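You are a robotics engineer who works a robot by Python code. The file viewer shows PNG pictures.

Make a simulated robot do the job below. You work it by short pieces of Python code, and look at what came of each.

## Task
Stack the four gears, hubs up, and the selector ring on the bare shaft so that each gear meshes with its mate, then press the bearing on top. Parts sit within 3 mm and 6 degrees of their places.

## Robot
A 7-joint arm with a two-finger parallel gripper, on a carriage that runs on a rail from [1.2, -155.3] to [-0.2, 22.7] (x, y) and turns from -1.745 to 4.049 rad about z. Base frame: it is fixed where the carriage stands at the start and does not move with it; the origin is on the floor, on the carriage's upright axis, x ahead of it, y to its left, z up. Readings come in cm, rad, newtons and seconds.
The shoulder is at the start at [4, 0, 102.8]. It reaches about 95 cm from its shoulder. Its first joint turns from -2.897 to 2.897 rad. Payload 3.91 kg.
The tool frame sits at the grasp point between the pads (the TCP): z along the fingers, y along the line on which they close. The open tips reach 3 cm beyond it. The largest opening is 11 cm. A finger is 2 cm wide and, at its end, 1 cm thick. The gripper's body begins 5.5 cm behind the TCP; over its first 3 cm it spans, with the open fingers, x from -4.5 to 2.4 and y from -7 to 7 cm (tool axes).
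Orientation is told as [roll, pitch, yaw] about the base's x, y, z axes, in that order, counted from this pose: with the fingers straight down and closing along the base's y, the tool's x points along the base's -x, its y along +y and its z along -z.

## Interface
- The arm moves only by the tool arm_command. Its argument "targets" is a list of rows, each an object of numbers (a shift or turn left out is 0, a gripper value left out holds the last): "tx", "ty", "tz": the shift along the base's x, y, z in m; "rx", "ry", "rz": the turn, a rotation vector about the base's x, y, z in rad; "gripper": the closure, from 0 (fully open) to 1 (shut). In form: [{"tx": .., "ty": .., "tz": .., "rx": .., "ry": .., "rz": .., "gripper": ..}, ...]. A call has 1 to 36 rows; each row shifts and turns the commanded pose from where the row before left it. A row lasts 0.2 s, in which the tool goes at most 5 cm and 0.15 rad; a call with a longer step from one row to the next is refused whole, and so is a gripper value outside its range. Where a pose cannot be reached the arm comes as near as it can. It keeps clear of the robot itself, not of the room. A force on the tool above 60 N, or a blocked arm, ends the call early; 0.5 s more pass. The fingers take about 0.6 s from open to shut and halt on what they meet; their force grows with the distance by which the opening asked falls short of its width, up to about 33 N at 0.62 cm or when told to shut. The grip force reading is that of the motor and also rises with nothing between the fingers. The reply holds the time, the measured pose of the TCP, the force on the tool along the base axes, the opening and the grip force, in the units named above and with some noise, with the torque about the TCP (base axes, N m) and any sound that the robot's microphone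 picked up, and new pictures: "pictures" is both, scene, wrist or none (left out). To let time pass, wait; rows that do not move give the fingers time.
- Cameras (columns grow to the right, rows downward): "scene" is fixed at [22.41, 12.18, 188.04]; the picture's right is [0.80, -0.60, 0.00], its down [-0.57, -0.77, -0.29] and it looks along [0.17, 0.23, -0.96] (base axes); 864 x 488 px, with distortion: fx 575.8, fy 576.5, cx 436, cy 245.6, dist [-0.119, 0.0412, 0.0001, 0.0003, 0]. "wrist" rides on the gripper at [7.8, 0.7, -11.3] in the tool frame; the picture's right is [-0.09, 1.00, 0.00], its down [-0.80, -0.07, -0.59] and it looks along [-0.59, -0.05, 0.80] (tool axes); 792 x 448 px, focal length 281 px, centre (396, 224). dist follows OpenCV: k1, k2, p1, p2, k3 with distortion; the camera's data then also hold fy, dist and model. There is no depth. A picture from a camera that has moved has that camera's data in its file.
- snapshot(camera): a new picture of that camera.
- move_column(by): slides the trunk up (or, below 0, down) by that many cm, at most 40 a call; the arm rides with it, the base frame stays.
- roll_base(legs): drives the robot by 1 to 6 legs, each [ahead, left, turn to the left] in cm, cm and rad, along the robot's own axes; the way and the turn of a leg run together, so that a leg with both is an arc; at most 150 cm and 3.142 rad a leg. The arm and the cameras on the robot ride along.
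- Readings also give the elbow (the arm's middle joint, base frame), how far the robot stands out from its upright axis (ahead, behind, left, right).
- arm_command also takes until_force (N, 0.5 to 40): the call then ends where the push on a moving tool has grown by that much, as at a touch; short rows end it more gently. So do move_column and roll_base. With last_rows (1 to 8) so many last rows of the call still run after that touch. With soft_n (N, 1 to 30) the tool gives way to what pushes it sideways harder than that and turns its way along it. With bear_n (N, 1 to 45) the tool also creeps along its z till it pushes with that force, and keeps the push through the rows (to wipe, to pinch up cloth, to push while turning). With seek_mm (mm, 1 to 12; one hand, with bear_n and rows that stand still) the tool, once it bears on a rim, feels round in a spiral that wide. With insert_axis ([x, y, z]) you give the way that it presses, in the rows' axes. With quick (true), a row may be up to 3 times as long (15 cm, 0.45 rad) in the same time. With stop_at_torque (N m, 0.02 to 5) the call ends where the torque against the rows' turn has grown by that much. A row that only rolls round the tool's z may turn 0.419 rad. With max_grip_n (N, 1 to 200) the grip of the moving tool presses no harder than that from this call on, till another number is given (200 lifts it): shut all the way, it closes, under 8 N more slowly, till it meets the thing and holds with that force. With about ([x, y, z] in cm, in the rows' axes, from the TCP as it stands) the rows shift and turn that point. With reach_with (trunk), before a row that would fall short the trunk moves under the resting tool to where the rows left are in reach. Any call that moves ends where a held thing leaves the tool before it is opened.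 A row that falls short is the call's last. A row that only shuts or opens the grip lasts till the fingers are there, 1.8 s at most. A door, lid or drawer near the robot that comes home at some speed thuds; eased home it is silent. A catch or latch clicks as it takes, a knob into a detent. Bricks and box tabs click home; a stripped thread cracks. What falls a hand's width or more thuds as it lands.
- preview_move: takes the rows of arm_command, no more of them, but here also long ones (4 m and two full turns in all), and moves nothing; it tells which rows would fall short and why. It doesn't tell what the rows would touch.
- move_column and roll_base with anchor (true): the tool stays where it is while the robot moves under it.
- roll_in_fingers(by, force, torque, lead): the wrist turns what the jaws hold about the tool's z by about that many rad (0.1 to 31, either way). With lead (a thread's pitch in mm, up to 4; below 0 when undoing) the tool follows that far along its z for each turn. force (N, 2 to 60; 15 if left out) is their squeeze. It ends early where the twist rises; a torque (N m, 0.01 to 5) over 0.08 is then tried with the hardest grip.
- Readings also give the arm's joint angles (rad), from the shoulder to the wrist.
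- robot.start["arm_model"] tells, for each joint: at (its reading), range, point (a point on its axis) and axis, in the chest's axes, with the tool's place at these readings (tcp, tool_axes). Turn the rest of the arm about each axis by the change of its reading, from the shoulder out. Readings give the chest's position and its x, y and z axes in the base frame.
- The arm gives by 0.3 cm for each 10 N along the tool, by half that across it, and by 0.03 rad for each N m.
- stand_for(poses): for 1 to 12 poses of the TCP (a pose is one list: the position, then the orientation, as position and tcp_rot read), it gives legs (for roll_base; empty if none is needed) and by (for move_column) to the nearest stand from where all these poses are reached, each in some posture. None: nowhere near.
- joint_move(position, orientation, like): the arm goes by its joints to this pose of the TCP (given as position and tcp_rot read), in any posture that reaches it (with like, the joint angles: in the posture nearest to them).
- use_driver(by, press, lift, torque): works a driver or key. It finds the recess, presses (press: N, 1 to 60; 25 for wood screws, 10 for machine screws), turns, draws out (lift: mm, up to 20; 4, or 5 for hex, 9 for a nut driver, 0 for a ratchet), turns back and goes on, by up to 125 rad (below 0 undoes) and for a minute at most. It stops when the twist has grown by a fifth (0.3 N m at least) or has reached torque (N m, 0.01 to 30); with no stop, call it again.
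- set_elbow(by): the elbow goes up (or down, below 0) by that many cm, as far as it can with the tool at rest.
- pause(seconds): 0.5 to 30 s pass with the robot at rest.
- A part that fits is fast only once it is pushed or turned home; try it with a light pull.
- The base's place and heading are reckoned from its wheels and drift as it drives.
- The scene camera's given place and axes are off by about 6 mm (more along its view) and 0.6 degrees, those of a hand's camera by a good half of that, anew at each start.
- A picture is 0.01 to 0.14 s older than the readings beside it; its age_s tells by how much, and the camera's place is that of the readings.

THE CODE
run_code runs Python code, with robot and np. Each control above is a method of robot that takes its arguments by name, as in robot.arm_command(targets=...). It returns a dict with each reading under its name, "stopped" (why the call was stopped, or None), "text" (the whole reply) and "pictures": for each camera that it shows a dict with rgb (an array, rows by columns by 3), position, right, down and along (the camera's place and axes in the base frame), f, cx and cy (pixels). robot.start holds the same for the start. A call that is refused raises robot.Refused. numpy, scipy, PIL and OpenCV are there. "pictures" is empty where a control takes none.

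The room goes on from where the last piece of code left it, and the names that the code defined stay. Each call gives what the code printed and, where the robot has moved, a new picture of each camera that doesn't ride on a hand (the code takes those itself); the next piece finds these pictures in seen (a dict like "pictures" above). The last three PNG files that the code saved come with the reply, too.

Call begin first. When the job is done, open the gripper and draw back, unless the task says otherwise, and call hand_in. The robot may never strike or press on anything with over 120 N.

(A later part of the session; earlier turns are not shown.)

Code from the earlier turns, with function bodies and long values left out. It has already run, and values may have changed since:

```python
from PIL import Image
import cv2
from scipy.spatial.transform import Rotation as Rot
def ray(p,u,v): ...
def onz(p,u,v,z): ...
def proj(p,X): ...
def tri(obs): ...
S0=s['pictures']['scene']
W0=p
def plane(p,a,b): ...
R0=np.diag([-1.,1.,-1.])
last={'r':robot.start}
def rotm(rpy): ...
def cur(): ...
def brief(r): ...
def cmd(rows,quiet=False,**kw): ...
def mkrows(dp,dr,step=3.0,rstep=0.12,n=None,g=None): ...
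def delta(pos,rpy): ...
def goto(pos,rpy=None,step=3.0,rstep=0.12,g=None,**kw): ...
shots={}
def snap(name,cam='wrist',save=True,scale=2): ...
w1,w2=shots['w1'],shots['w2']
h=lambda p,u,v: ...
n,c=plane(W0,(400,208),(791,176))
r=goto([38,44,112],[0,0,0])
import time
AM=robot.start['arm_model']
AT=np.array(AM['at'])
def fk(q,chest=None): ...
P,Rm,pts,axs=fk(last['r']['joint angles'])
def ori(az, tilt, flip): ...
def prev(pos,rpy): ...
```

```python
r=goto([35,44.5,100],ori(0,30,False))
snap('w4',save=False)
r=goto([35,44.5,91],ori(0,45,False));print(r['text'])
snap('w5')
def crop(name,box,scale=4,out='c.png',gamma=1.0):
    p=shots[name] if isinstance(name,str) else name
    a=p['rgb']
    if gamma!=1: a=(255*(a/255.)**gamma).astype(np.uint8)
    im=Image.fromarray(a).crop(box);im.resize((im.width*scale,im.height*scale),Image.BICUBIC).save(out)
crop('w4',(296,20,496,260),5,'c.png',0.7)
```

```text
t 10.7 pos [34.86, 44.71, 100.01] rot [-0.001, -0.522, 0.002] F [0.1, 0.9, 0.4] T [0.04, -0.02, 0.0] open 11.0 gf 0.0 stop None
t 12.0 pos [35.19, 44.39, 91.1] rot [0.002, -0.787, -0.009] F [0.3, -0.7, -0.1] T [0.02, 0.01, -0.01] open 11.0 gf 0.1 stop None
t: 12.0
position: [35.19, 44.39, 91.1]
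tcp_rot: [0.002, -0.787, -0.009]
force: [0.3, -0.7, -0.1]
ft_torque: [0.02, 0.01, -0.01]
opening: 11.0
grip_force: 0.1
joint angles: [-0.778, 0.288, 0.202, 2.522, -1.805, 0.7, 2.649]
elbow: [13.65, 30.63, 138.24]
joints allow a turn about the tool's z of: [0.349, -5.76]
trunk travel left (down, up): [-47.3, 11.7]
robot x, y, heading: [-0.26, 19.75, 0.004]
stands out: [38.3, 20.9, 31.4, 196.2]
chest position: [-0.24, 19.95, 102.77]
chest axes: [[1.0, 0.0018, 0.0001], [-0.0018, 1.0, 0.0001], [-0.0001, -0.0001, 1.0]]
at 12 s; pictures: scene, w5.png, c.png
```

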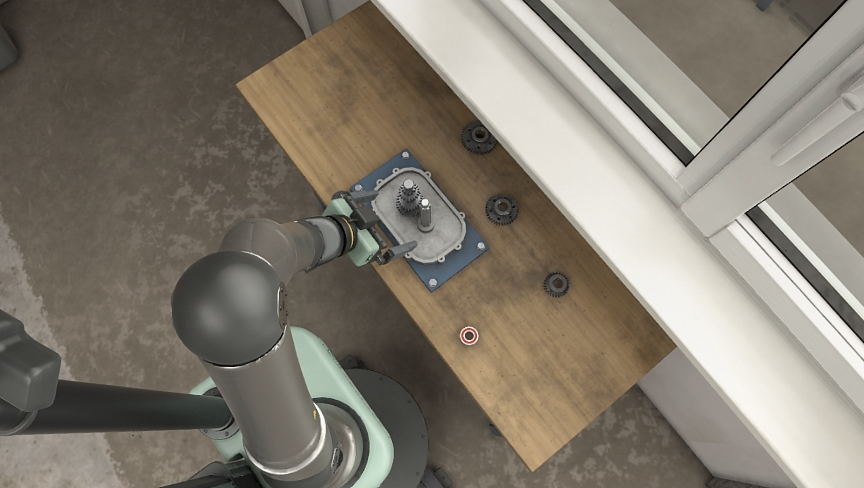

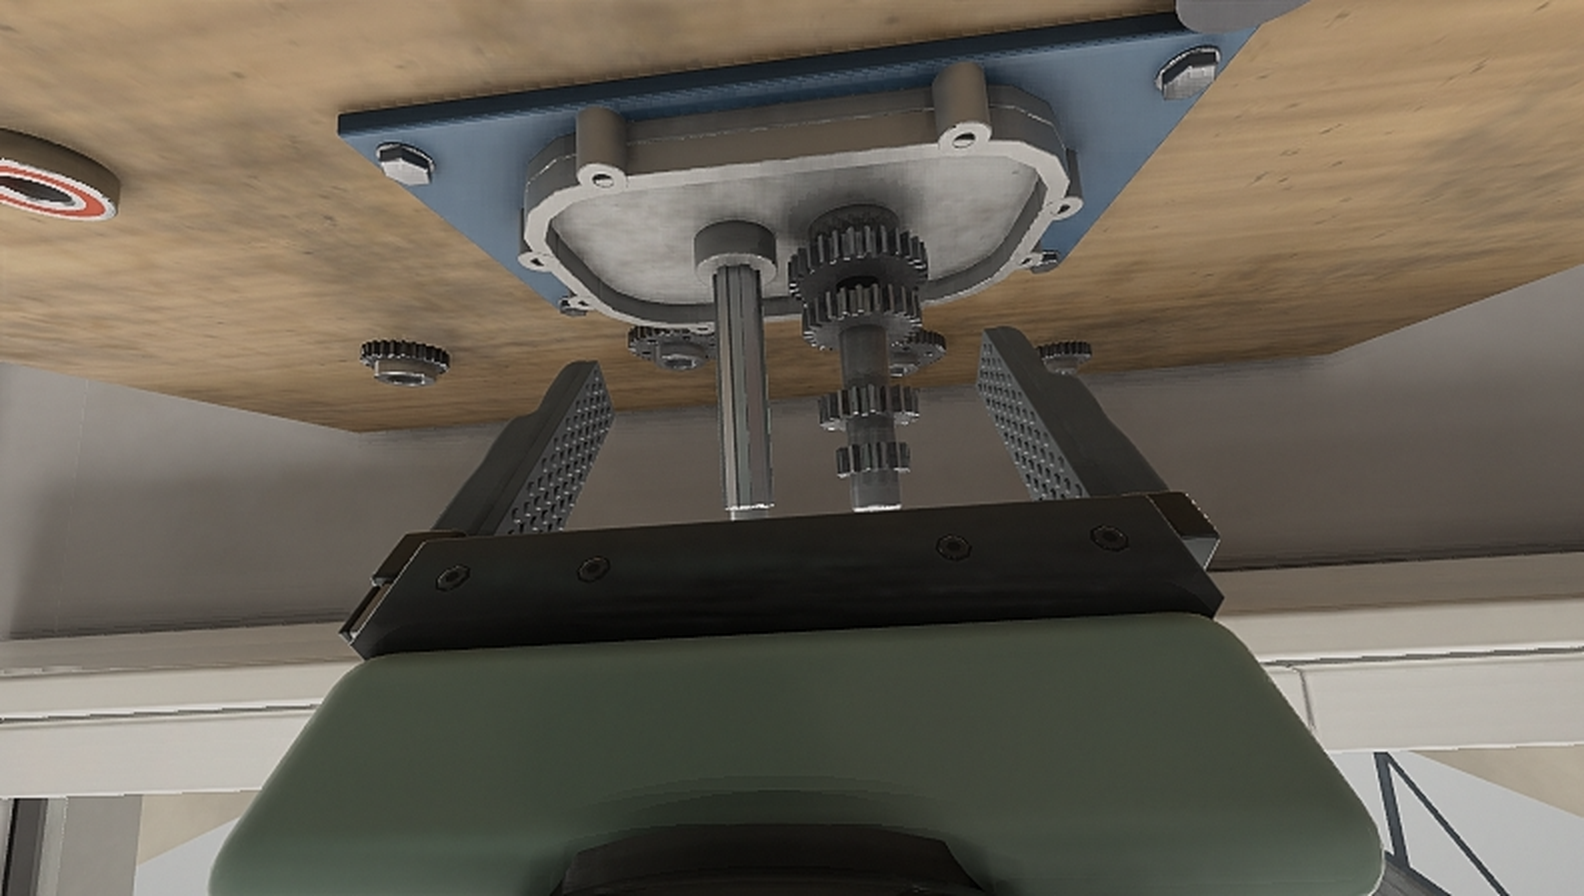

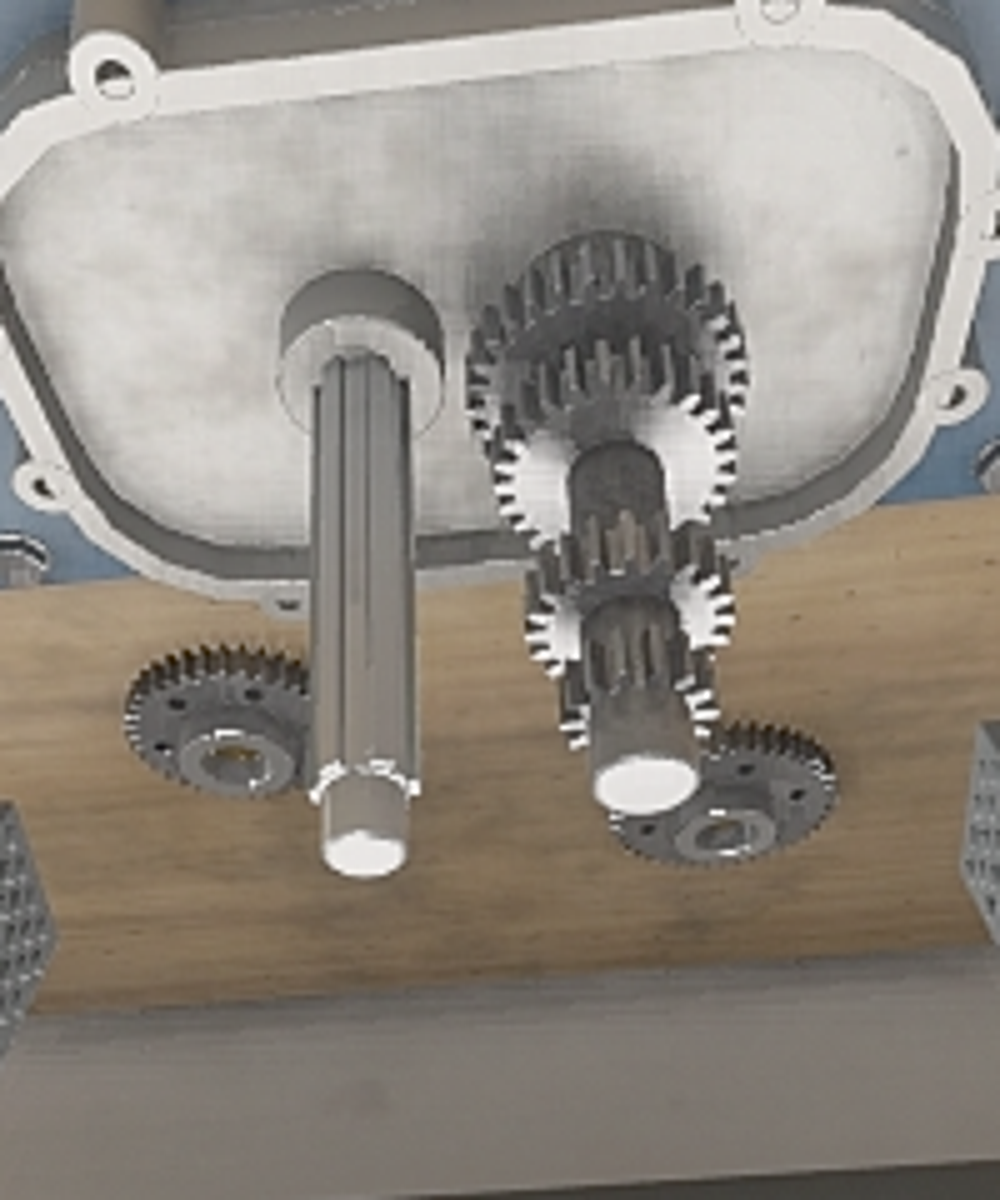

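```python
r=goto([35,44.5,95],ori(0,45,False))
snap('w6',save=False)
def upright(name,box,scale,out,gamma=0.7):
    a=shots[name]['rgb'];a=(255*(a/255.)**gamma).astype(np.uint8)
    im=Image.fromarray(a).crop(box);im.resize((im.width*scale,im.height*scale),Image.BICUBIC).save(out)
upright('w6',(316,60,486,260),6,'c.png')
upright('w5',(316,80,486,270),6,'d.png')
r=goto([38,44.5,103],ori(0,15,False))
snap('w7',save=False)
r=goto([44,44.5,102],ori(0,0,False))
snap('w8')
```

```text
t 12.8 pos [35.01, 44.4, 94.93] rot [0.002, -0.786, 0.002] F [0.0, -1.0, 0.1] T [-0.01, 0.01, 0.0] open 11.0 gf 0.0 stop None
t 14.2 pos [38.14, 44.61, 103.01] rot [0.004, -0.258, 0.003] F [-0.4, 0.8, 0.1] T [-0.03, 0.02, 0.01] open 11.0 gf 0.0 stop None
t 15.3 pos [43.88, 44.45, 101.93] rot [-0.002, -0.001, -0.003] F [0.2, 0.5, -0.2] T [0.0, 0.0, 0.01] open 11.0 gf 0.1 stop None
at 15 s; pictures: scene, c.png, d.png, w8.png
```

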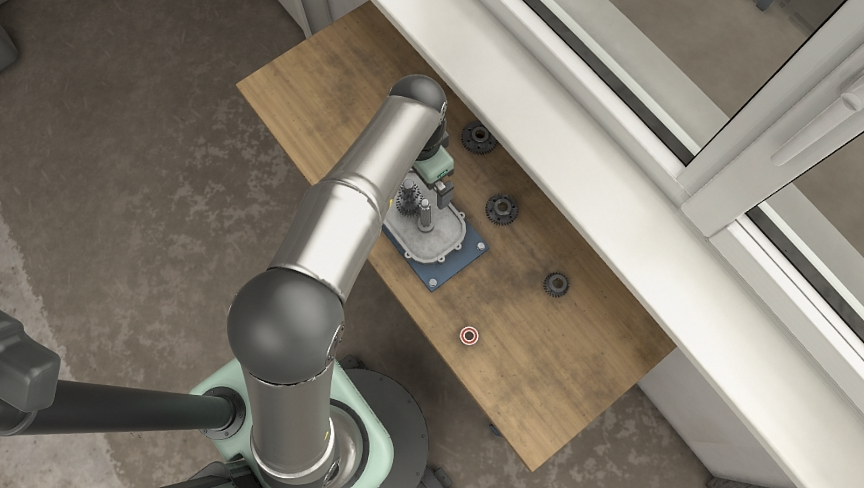

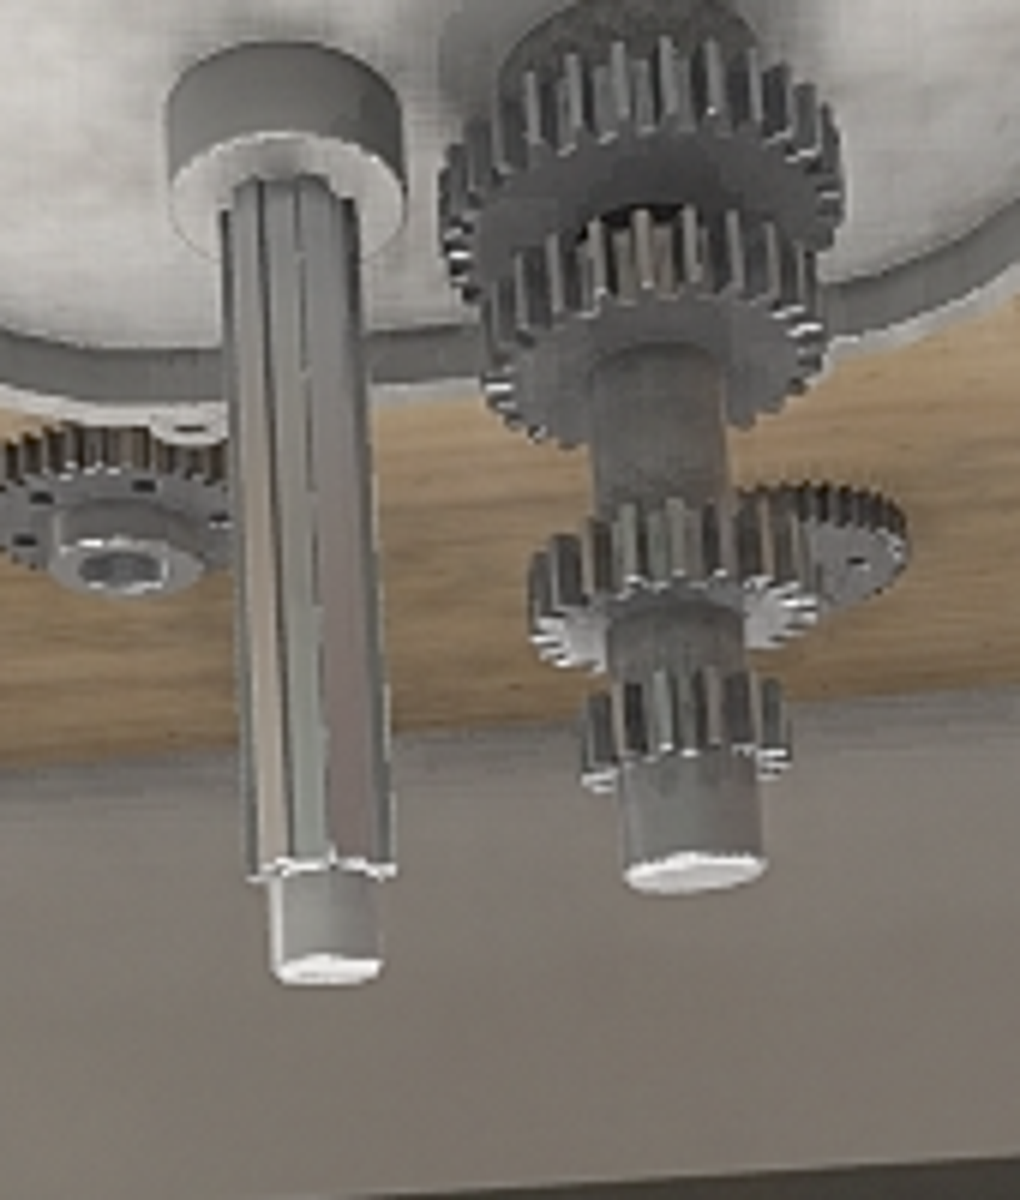

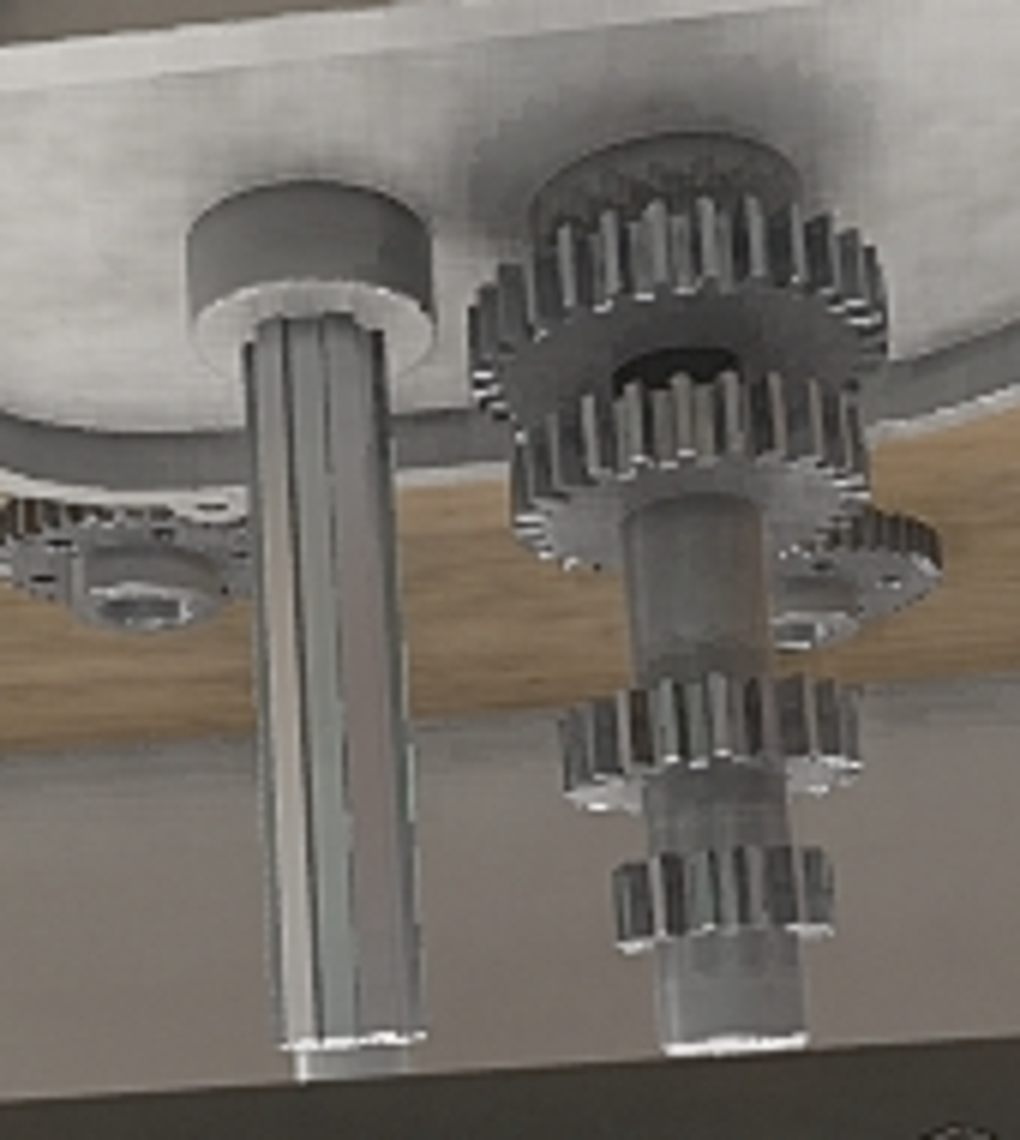

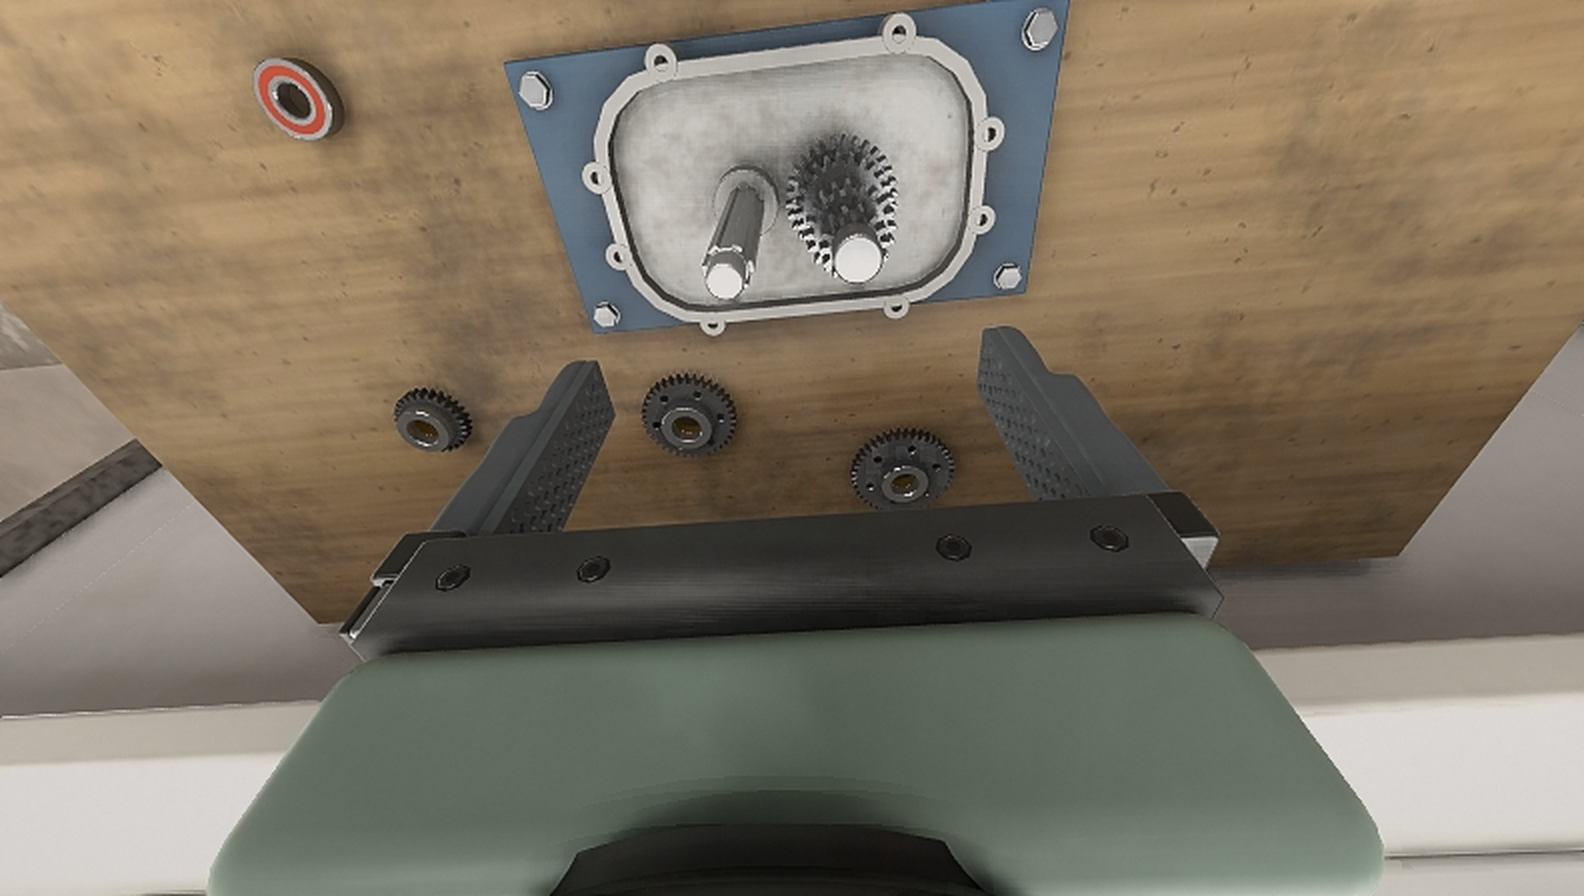

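```python
r=goto([43,45,103],ori(-45,0,False));snap('w9',save=False)
r=goto([43,44,103],ori(-90,0,False));snap('w10')
print(r['joint angles'])
r=goto([43,45,103],ori(0,0,False))
r=goto([43,45,103],ori(45,0,False));snap('w11',save=False)
r=goto([43,45,103],ori(90,0,False));snap('w12',save=False)
r=goto([42,45,103],ori(135,0,False));snap('w13',save=False)
r=goto([41,45,103],ori(179,0,False));snap('w14')
print(r['joint angles'])
sc=snap('s2','scene',save=False)
crop('s2',(340,40,500,240),6,'c.png')
```

```text
t 17.2 pos [42.97, 44.93, 103.11] rot [0.0, 0.0, -0.784] F [0.8, -0.3, -0.5] T [0.0, -0.02, 0.01] open 11.0 gf 0.1 stop None
t 19.0 pos [42.93, 43.95, 103.03] rot [-0.003, 0.001, -1.573] F [0.6, -0.9, 0.9] T [0.01, -0.01, 0.01] open 11.0 gf 0.1 stop None
[-0.604, 0.251, -0.063, 1.861, 0.019, 1.031, 2.108]
t 22.2 pos [42.99, 44.85, 102.82] rot [0.002, -0.002, 0.009] F [-0.5, -0.1, -0.1] T [-0.03, -0.01, 0.0] open 11.0 gf 0.1 stop None
t 24.1 pos [43.0, 45.14, 103.06] rot [0.003, -0.002, 0.778] F [-0.3, -0.1, 0.6] T [-0.02, -0.04, 0.01] open 11.0 gf 0.2 stop None
t 26.0 pos [43.01, 45.02, 102.99] rot [-0.003, 0.001, 1.573] F [0.4, -0.5, 0.2] T [-0.01, -0.01, -0.02] open 11.0 gf 0.0 stop None
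t 27.9 pos [42.04, 44.99, 103.09] rot [-0.004, 0.003, 2.36] F [0.0, -0.2, 0.6] T [-0.01, 0.0, 0.0] open 11.0 gf 0.1 stop None
t 29.7 pos [41.02, 44.85, 102.98] rot [0.0, -0.001, 3.116] F [0.1, 0.1, -0.9] T [-0.01, -0.03, -0.03] open 11.0 gf 0.1 stop None
[-0.059, 0.269, 0.623, 1.895, -0.182, 1.035, -2.356]
at 30 s; pictures: scene, w10.png, w14.png, c.png
```

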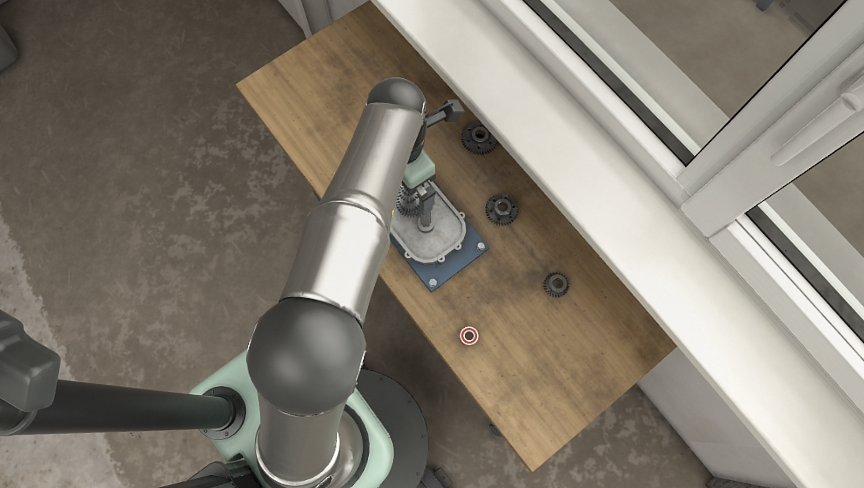

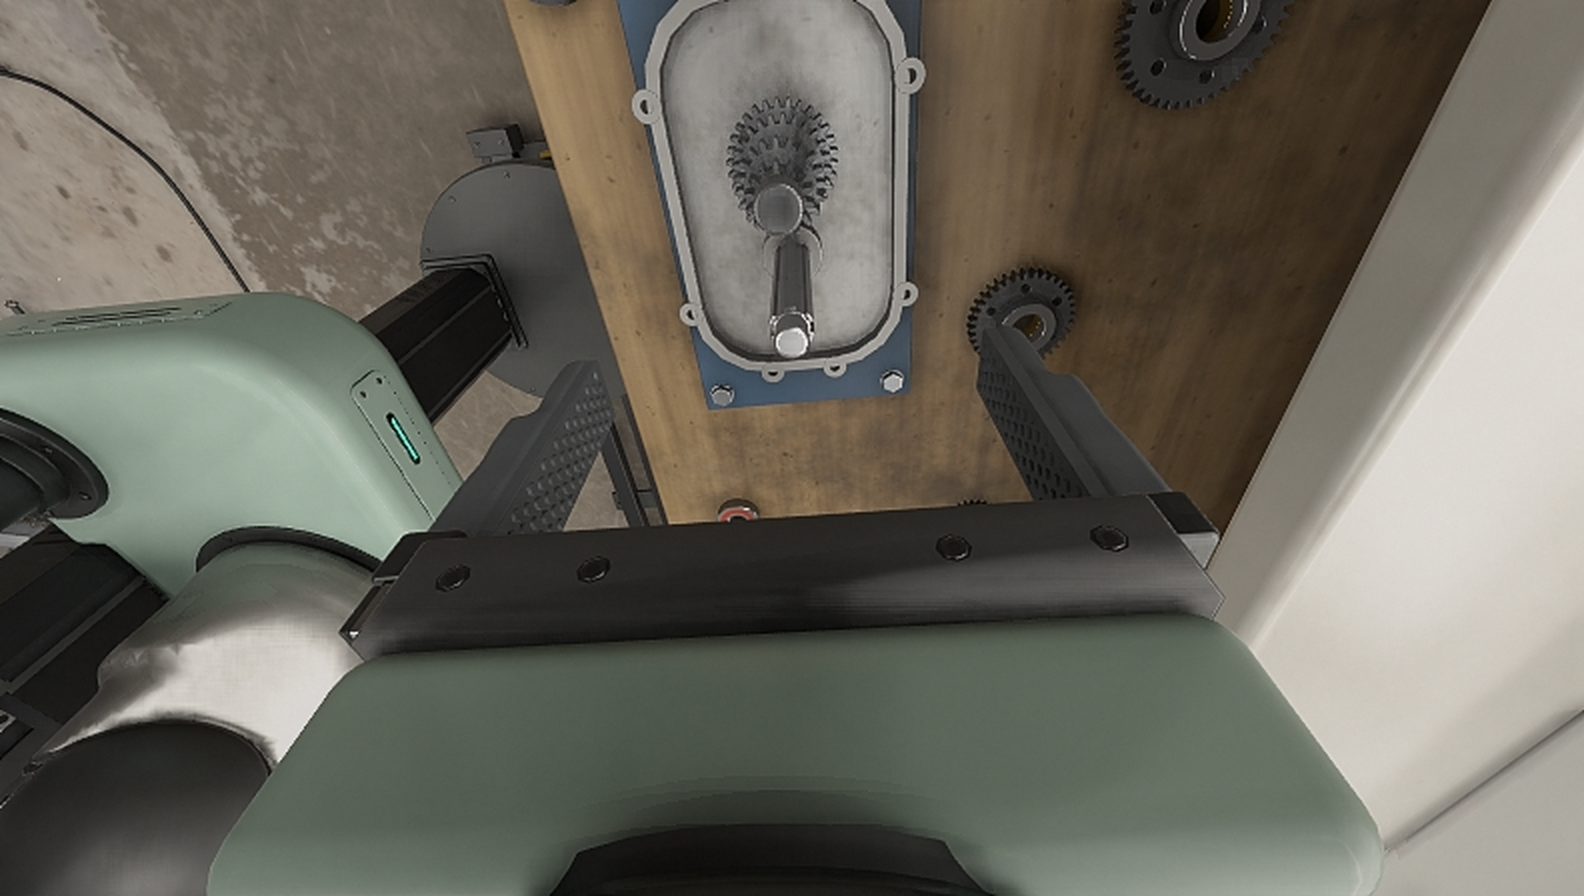

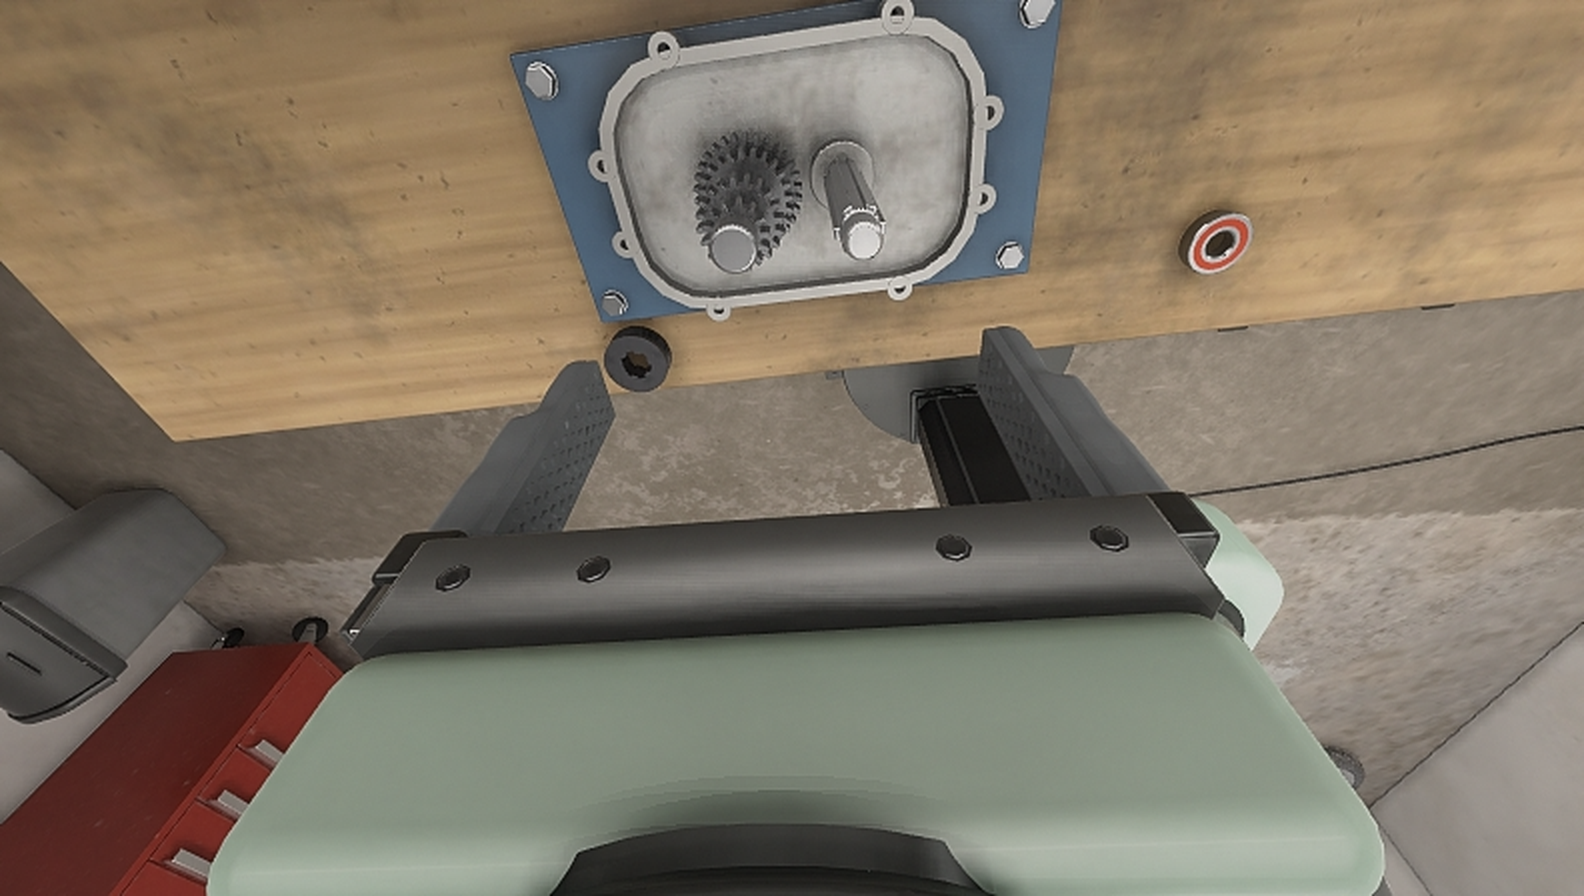

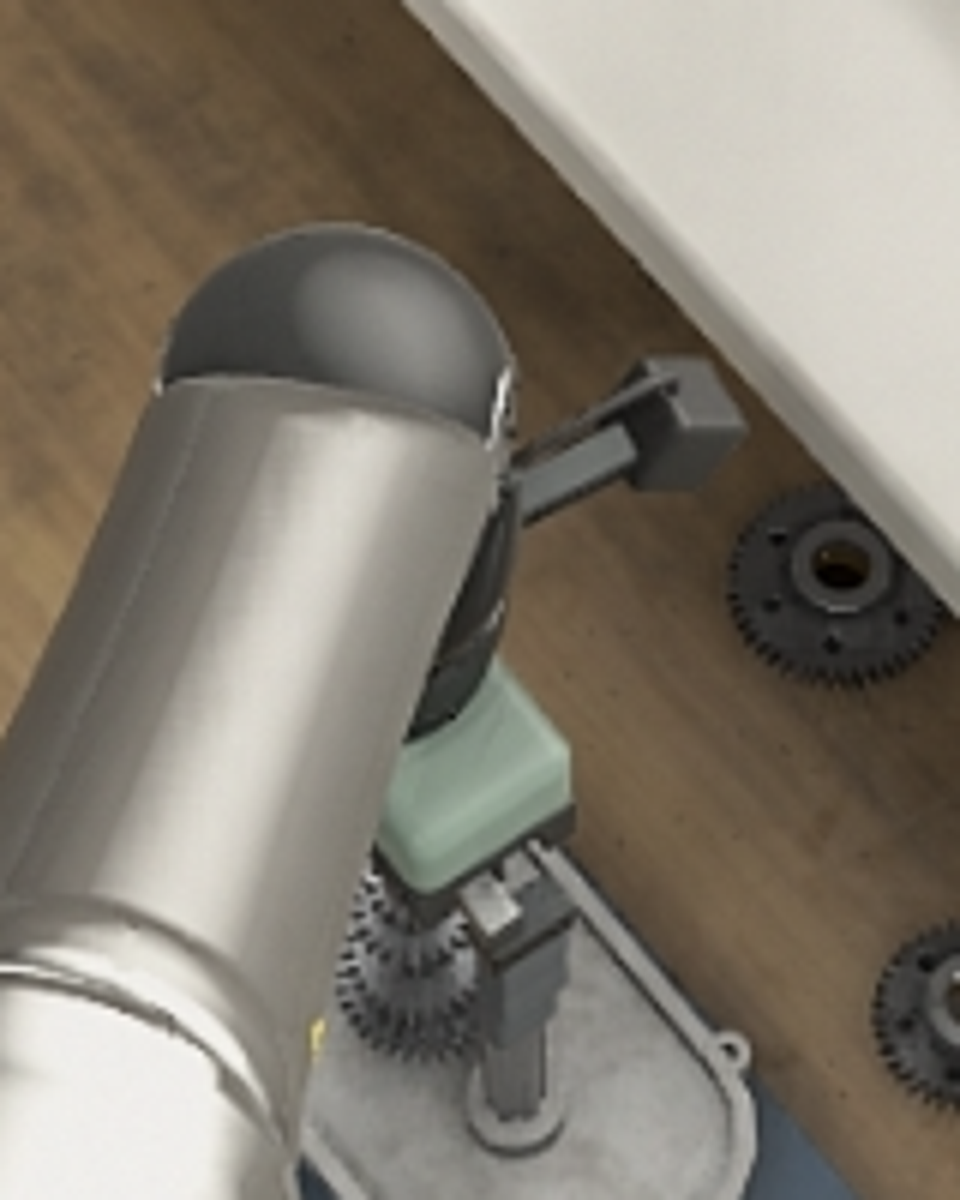

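```python
w8,w14,w3,w10=[shots[k] for k in('w8','w14','w3','w10')]
holes8=[(661,62),(899,33),(991,133),(983,218),(896,308),(712,326),(617,256),(596,176)]
holes14=[(901,290),(718,311),(622,244),(600,166),(664,49),(897,15),(990,112),(984,198)]
H=[]
for a,b in zip(holes8,holes14):
    X,res=tri([h(w8,*a),h(w14,*b)]);H.append(X);print(X,res)
for a,b in [((504,62),(1028,272)),((592,334),(1061,-4)),((1026,293),(512,54))]:
    print('plate',tri([h(w8,*a),h(w14,*b)]))
print('shaft',tri([h(w8,725,280),h(w14,864,241),h(w10,792,343),h(w3,763,315)]))
print('shaft2',tri([h(w8,857,258),h(w14,733,249),h(w10,779,207),h(w3,848,301)]))
def rect(p,c,z,half,res,gray=True):
    n=int(round(half/res));g=np.arange(-n,n+1)*res
    # top view: right=-y ... here: columns=+x, rows=-y
    X,Y=np.meshgrid(c[0]+g,c[1]-g)
    uv=proj(p,np.stack([X.ravel(),Y.ravel(),np.full(X.size,z)],1)).reshape(X.shape+(2,)).astype(np.float32)
    im=cv2.remap(p['rgb'],uv[...,0],uv[...,1],cv2.INTER_CUBIC)
    return (cv2.cvtColor(im,cv2.COLOR_RGB2GRAY) if gray else im),uv
ims=[rect(shots[k],(45,45),77.8,30,0.12,False)[0] for k in ['w8','w9','w10','w11','w12','w14']]
Image.fromarray(np.vstack([np.hstack(ims[:3]),np.hstack(ims[3:])])).save('c.png')
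```

```text
[36.63 39.14 83.7 ] [0.01 0.01]
[36.57 49.53 83.67] [0.07 0.07]
[40.78 54.01 83.29] [0.1 0.1]
[44.63 54.03 83.25] [0.07 0.07]
[48.95 49.61 83.56] [0.05 0.05]
[48.98 39.26 83.76] [0.06 0.06]
[44.79 34.81 83.27] [0.03 0.03]
[40.9  34.78 83.18] [0.02 0.02]
plate (array([35.99, 31.35, 81.48]), array([0.04, 0.04]))
plate (array([48.84, 32.34, 83.75]), array([0.04, 0.04]))
plate (array([49.59, 57.38, 81.49]), array([0.07, 0.07]))
shaft (array([42.79, 41.93, 94.08]), array([0.06, 0.13, 0.08, 0.15]))
shaft2 (array([42.77, 46.7 , 93.09]), array([0.08, 0.15, 0.07, 0.14]))
at 30 s; pictures: c.png
```

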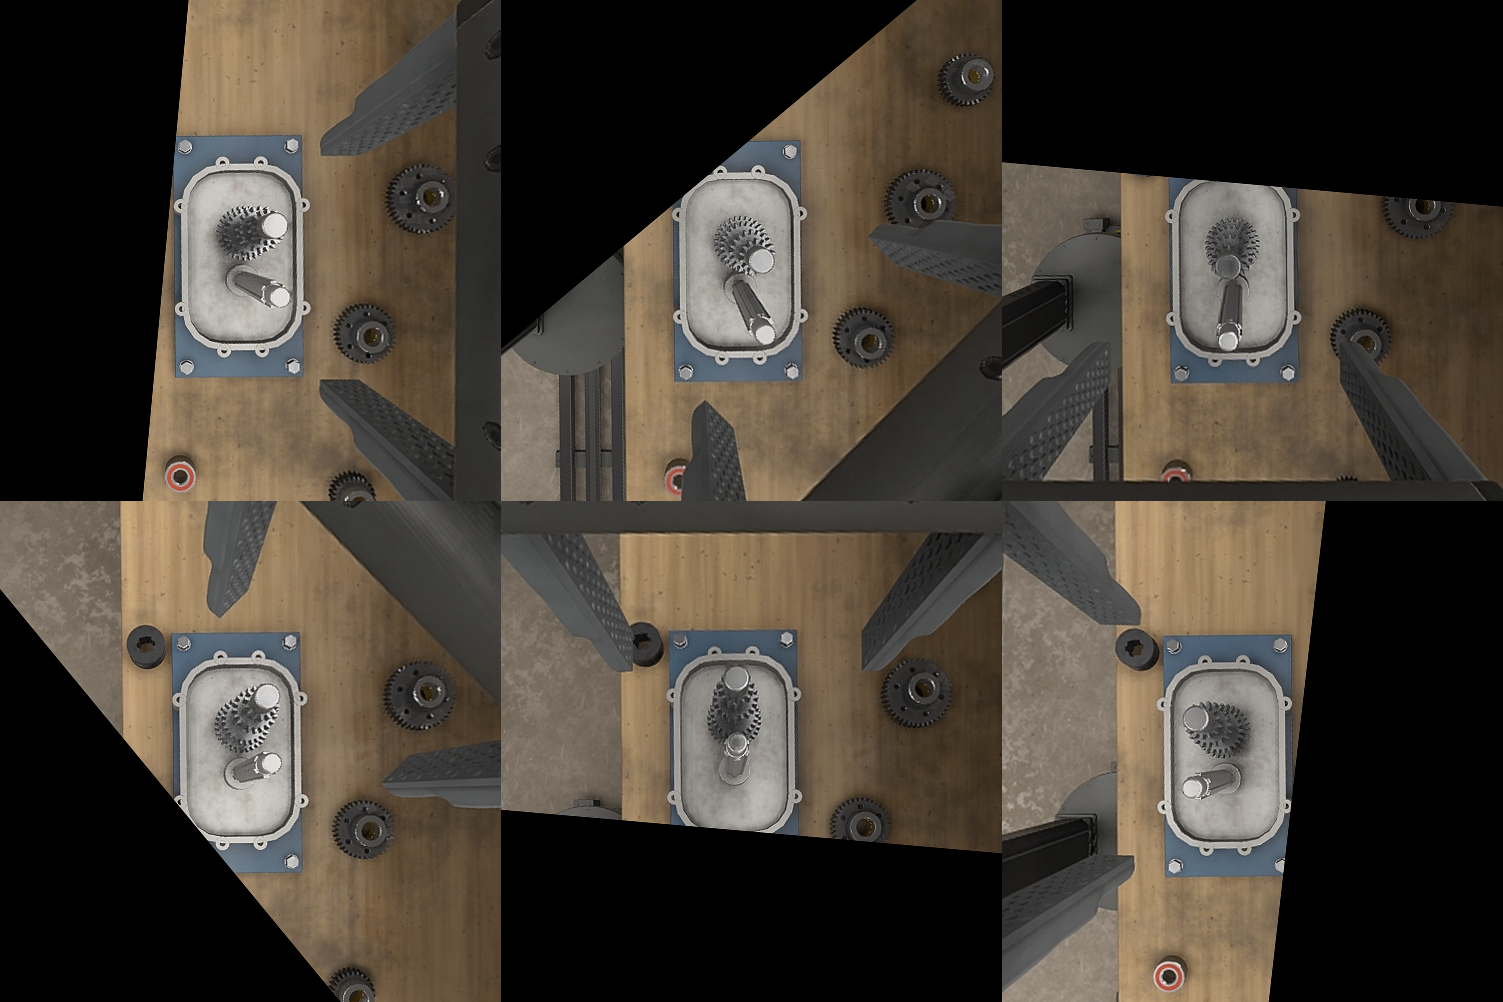

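```python
from scipy.optimize import least_squares
def camR(p): 
    M=np.stack([p['right'],p['down'],p['along']],1).astype(float);U,_,Vt=np.linalg.svd(M);return U@Vt
CAL=np.zeros(6)
def cal(p,c=None,extra=None):
    c=CAL if c is None else c
    R=camR(p);pos=np.array(p['position'])+R@c[:3];R=R@Rot.from_rotvec(c[3:6]).as_matrix()
    if extra is not None:
        pos=pos+extra[:3];R=Rot.from_rotvec(extra[3:]).as_matrix()@R
    q=dict(p);q.update(position=pos,right=R[:,0],down=R[:,1],along=R[:,2]);return q
handmask=np.zeros((448,792),np.uint8)
cv2.fillPoly(handmask,[np.array([(283,175),(304,175),(312,208),(290,262),(505,245),(484,192),(486,158),(512,158),(545,186),(600,240),(620,300),(700,420),(700,448),(95,448),(100,420),(165,315),(180,265),(210,258),(250,205)],np.int32)],1)
def wood(im):
    a=im.astype(float)+1;return ((a[...,0]/a[...,2]>1.45)&(a[...,1]/a[...,2]>1.2)&(a[...,0]>40))
def hp(g,s1,s2): 
    g=g.astype(np.float32);return cv2.GaussianBlur(g,(0,0),s1)-cv2.GaussianBlur(g,(0,0),s2)
def subpix(M):
    _,mx,_,(x,y)=cv2.minMaxLoc(M)
    if x in(0,M.shape[1]-1) or y in (0,M.shape[0]-1): return None,0
    dx=.5*(M[y,x-1]-M[y,x+1])/(M[y,x-1]-2*M[y,x]+M[y,x+1]);dy=.5*(M[y-1,x]-M[y+1,x])/(M[y-1,x]-2*M[y,x]+M[y+1,x])
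    return np.array([x+dx,y+dy]),mx
def valid(uv):
    if uv[...,0].min()<1 or uv[...,0].max()>790 or uv[...,1].min()<1 or uv[...,1].max()>446: return False
    return not handmask[uv[...,1].astype(int),uv[...,0].astype(int)].any()
def track(X,names,half,srch,res,kind,thr):
    cs={k:cal(shots[k]) for k in names};ok=[]
    for k in names:
        if (np.array(X)-cs[k]['position'])@cs[k]['along']<5: continue
        im,uv=rect(cs[k],X,X[2],half,res,False)
        if not valid(uv): continue
        if kind=='t' and wood(im).mean()<0.98: continue
        J=np.stack([uv[0,-1]-uv[0,0],uv[-1,0]-uv[0,0]]);ok.append((np.linalg.svd(J)[1][1],k))
    if len(ok)<2: return {}
    ok.sort(reverse=True);ref=ok[0][1]
    def f(k,hh):
        g,_=rect(cs[k],X,X[2],hh+0.5,res);m=int(round(0.5/res))
        g=hp(g,1.0,5) if kind=='t' else cv2.GaussianBlur(g.astype(np.float32),(0,0),0.8)
        return g[m:-m,m:-m]
    T=f(ref,half);out={ref:proj(cs[ref],X)[0]}
    for _,k in ok[1:]:
        M=cv2.matchTemplate(f(k,half+srch),T,cv2.TM_CCOEFF_NORMED);xy,mx=subpix(M)
        if xy is None or mx<thr: continue
        d=(xy-(np.array(M.shape[::-1])-1)/2)*res
        out[k]=proj(cs[k],np.array(X)+[d[0],-d[1],0])[0]
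    return out
names=['w3','w4','w6','w7','w8','w9','w10','w11','w12','w13','w14']
ZT=79.3;ZR=83.0
def run_ba(ZT,ZR,srch):
    T=[]
    for X in H:
        o=track([X[0],X[1],ZR],names,0.9,srch*.7,0.05,'r',0.7)
        if len(o)>2:T.append(('r',np.array([X[0],X[1]]),o))
    for x in np.arange(32,70,3.):
        for y in np.arange(10,85,3.):
            o=track([x,y,ZT],names,1.6,srch,0.1,'t',0.62)
            if len(o)>2:T.append(('t',np.array([x,y]),o))
    print(len(T),sum(len(t[2]) for t in T),sum(t[0]=='r' for t in T))
    idx={k:np.array([i for i,t in enumerate(T) if k in t[2]],int) for k in names}
    uvs={k:np.array([T[i][2][k] for i in idx[k]]).reshape(-1,2) for k in names}
    isr=np.array([t[0]=='r' for t in T]);nv=len(names)
    def res(v):
        c=v[:6];XY=v[8+6*nv:].reshape(-1,2);P=np.c_[XY,np.where(isr,v[7],v[6])];out=[]
        for j,k in enumerate(names):
            e=v[8+6*j:14+6*j]
            if len(idx[k]): out.append(((proj(cal(shots[k],c,e),P[idx[k]])-uvs[k])/0.4).ravel())
            out.append(e/np.array([.04,.04,.04,.0012,.0012,.0012]))
        out.append(c/np.array([.3,.3,.3,.007,.007,.007]))
        return np.concatenate(out)
    v0=np.r_[CAL,ZT,ZR,np.zeros(6*nv),np.concatenate([t[1] for t in T])]
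    s_=least_squares(res,v0,loss='soft_l1',x_scale='jac',max_nfev=25)
    v=s_.x;print('cal',v[:3].round(3),np.degrees(v[3:6]).round(3),'ZT,ZR',v[6:8].round(2),'med',np.median(abs(s_.fun)))
    for j,k in enumerate(names):print(k,len(idx[k]),v[8+6*j:11+6*j].round(2),(v[11+6*j:14+6*j]*1000).round(1))
    return v,T
t0=time.time()
v,T=run_ba(ZT,ZR,1.2);CAL=v[:6];ZT,ZR=v[6:8];print(time.time()-t0)
```

```text
174 828 8
cal [ 0.155  0.076 -0.692] [-0.134 -0.25   0.083] ZT,ZR [80.   82.72] med 0.10319860716851537
w3 140 [ 0.09  0.06 -0.02] [ 2.3 -0.1  0.3]
w4 74 [-0.09  0.01  0.01] [-0.3  0.3  1.5]
w6 33 [ 0.04 -0.02 -0.01] [-0.  -0.5 -0.4]
w7 122 [-0.02 -0.01  0.05] [ 0.9  0.6 -0.9]
w8 119 [ 0.02  0.02 -0.04] [-1.  -0.4  1.3]
w9 49 [-0.    0.    0.03] [ 0.3 -0.1  0.2]
w10 49 [-0.02  0.02  0.  ] [ 0.7  0.4 -0.6]
w11 45 [ 0.02 -0.02  0.02] [ 0.5 -0.8 -1.1]
w12 49 [-0.   -0.06  0.1 ] [ 0.3 -0.2  0.3]
w13 68 [ 0.    0.02 -0.04] [ 0.3  0.2 -2.5]
w14 80 [-0.02 -0.02 -0.06] [ 0.3 -0.9  1.2]
20.795039892196655
at 30 s; pictures: none, as the robot has not moved
```

```python
names=['w3','w4','w5','w6','w7','w8','w9','w10','w11','w12','w13','w14']
for i in range(8): H[i]=np.r_[T[i][1],ZR]
v,T=run_ba(ZT,ZR,0.6);CAL=v[:6];ZT,ZR=v[6:8]
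def toolpts(p,L):
    pos,rpy=p['tcp'];R=rotm(rpy)@R0;return pos+np.array(L,float)@R.T
def overlay(p,polys,box,scale,out,gamma=0.7,cols=None):
    a=(255*(p['rgb']/255.)**gamma).astype(np.uint8)
    im=np.array(Image.fromarray(a).crop(box).resize(((box[2]-box[0])*scale,(box[3]-box[1])*scale),Image.BICUBIC))
    for i,P in enumerate(polys):
        uv=(proj(p,P)-np.array(box[:2])+0.5)*scale-0.5
        col=(255,0,0) if cols is None else cols[i]
        if len(uv)==1: cv2.circle(im,tuple(np.round(uv[0]).astype(int)),3,col,-1)
        else: cv2.polylines(im,[np.round(uv*16).astype(np.int32)],False,col,1,cv2.LINE_AA,4)
    if out: Image.fromarray(im).save(out)
    return im
p=shots['w8']
F=[[(1,s_*5.5,-4),(1,s_*5.5,3),(-1,s_*5.5,3),(-1,s_*5.5,-4)] for s_ in(1,-1)]+[[(1,s_*5.5,3),(1,s_*6.5,3),(1,s_*6.5,0)] for s_ in(1,-1)]
a=overlay(cal(p),[toolpts(p,f) for f in F],(240,140,560,280),5,None)
b=overlay(p,[toolpts(p,f) for f in F],(240,140,560,280),5,None)
Image.fromarray(np.vstack([a,b])).save('c.png')
```

```text
197 1059 8
cal [ 0.151  0.045 -0.612] [-0.117 -0.247  0.082] ZT,ZR [80.   82.71] med 0.11077731930189572
w3 147 [ 0.11  0.06 -0.03] [ 2.4 -0.1  0.5]
w4 120 [-0.1   0.    0.02] [-0.2  0.2  1.7]
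w5 70 [ 0.02 -0.   -0.01] [-0.7  1.2 -0.1]
w6 106 [ 0.02 -0.02 -0.01] [ 0.3 -0.5 -0.3]
w7 124 [-0.02 -0.02  0.05] [ 1.1  0.5 -0.8]
w8 123 [ 0.02  0.02 -0.03] [-0.8 -0.4  1.3]
w9 57 [-0.    0.01  0.04] [ 0.2  0.  -0. ]
w10 50 [-0.02  0.02 -0.01] [ 0.4  0.4 -0.5]
w11 57 [ 0.02 -0.01  0.02] [ 0.6 -0.8 -1.2]
w12 46 [-0.   -0.05  0.1 ] [ 0.3 -0.1  0.1]
w13 78 [-0.    0.02 -0.04] [ 0.4  0.5 -2.7]
w14 81 [-0.01 -0.03 -0.06] [ 0.6 -0.7  1.3]
at 30 s; pictures: c.png
```

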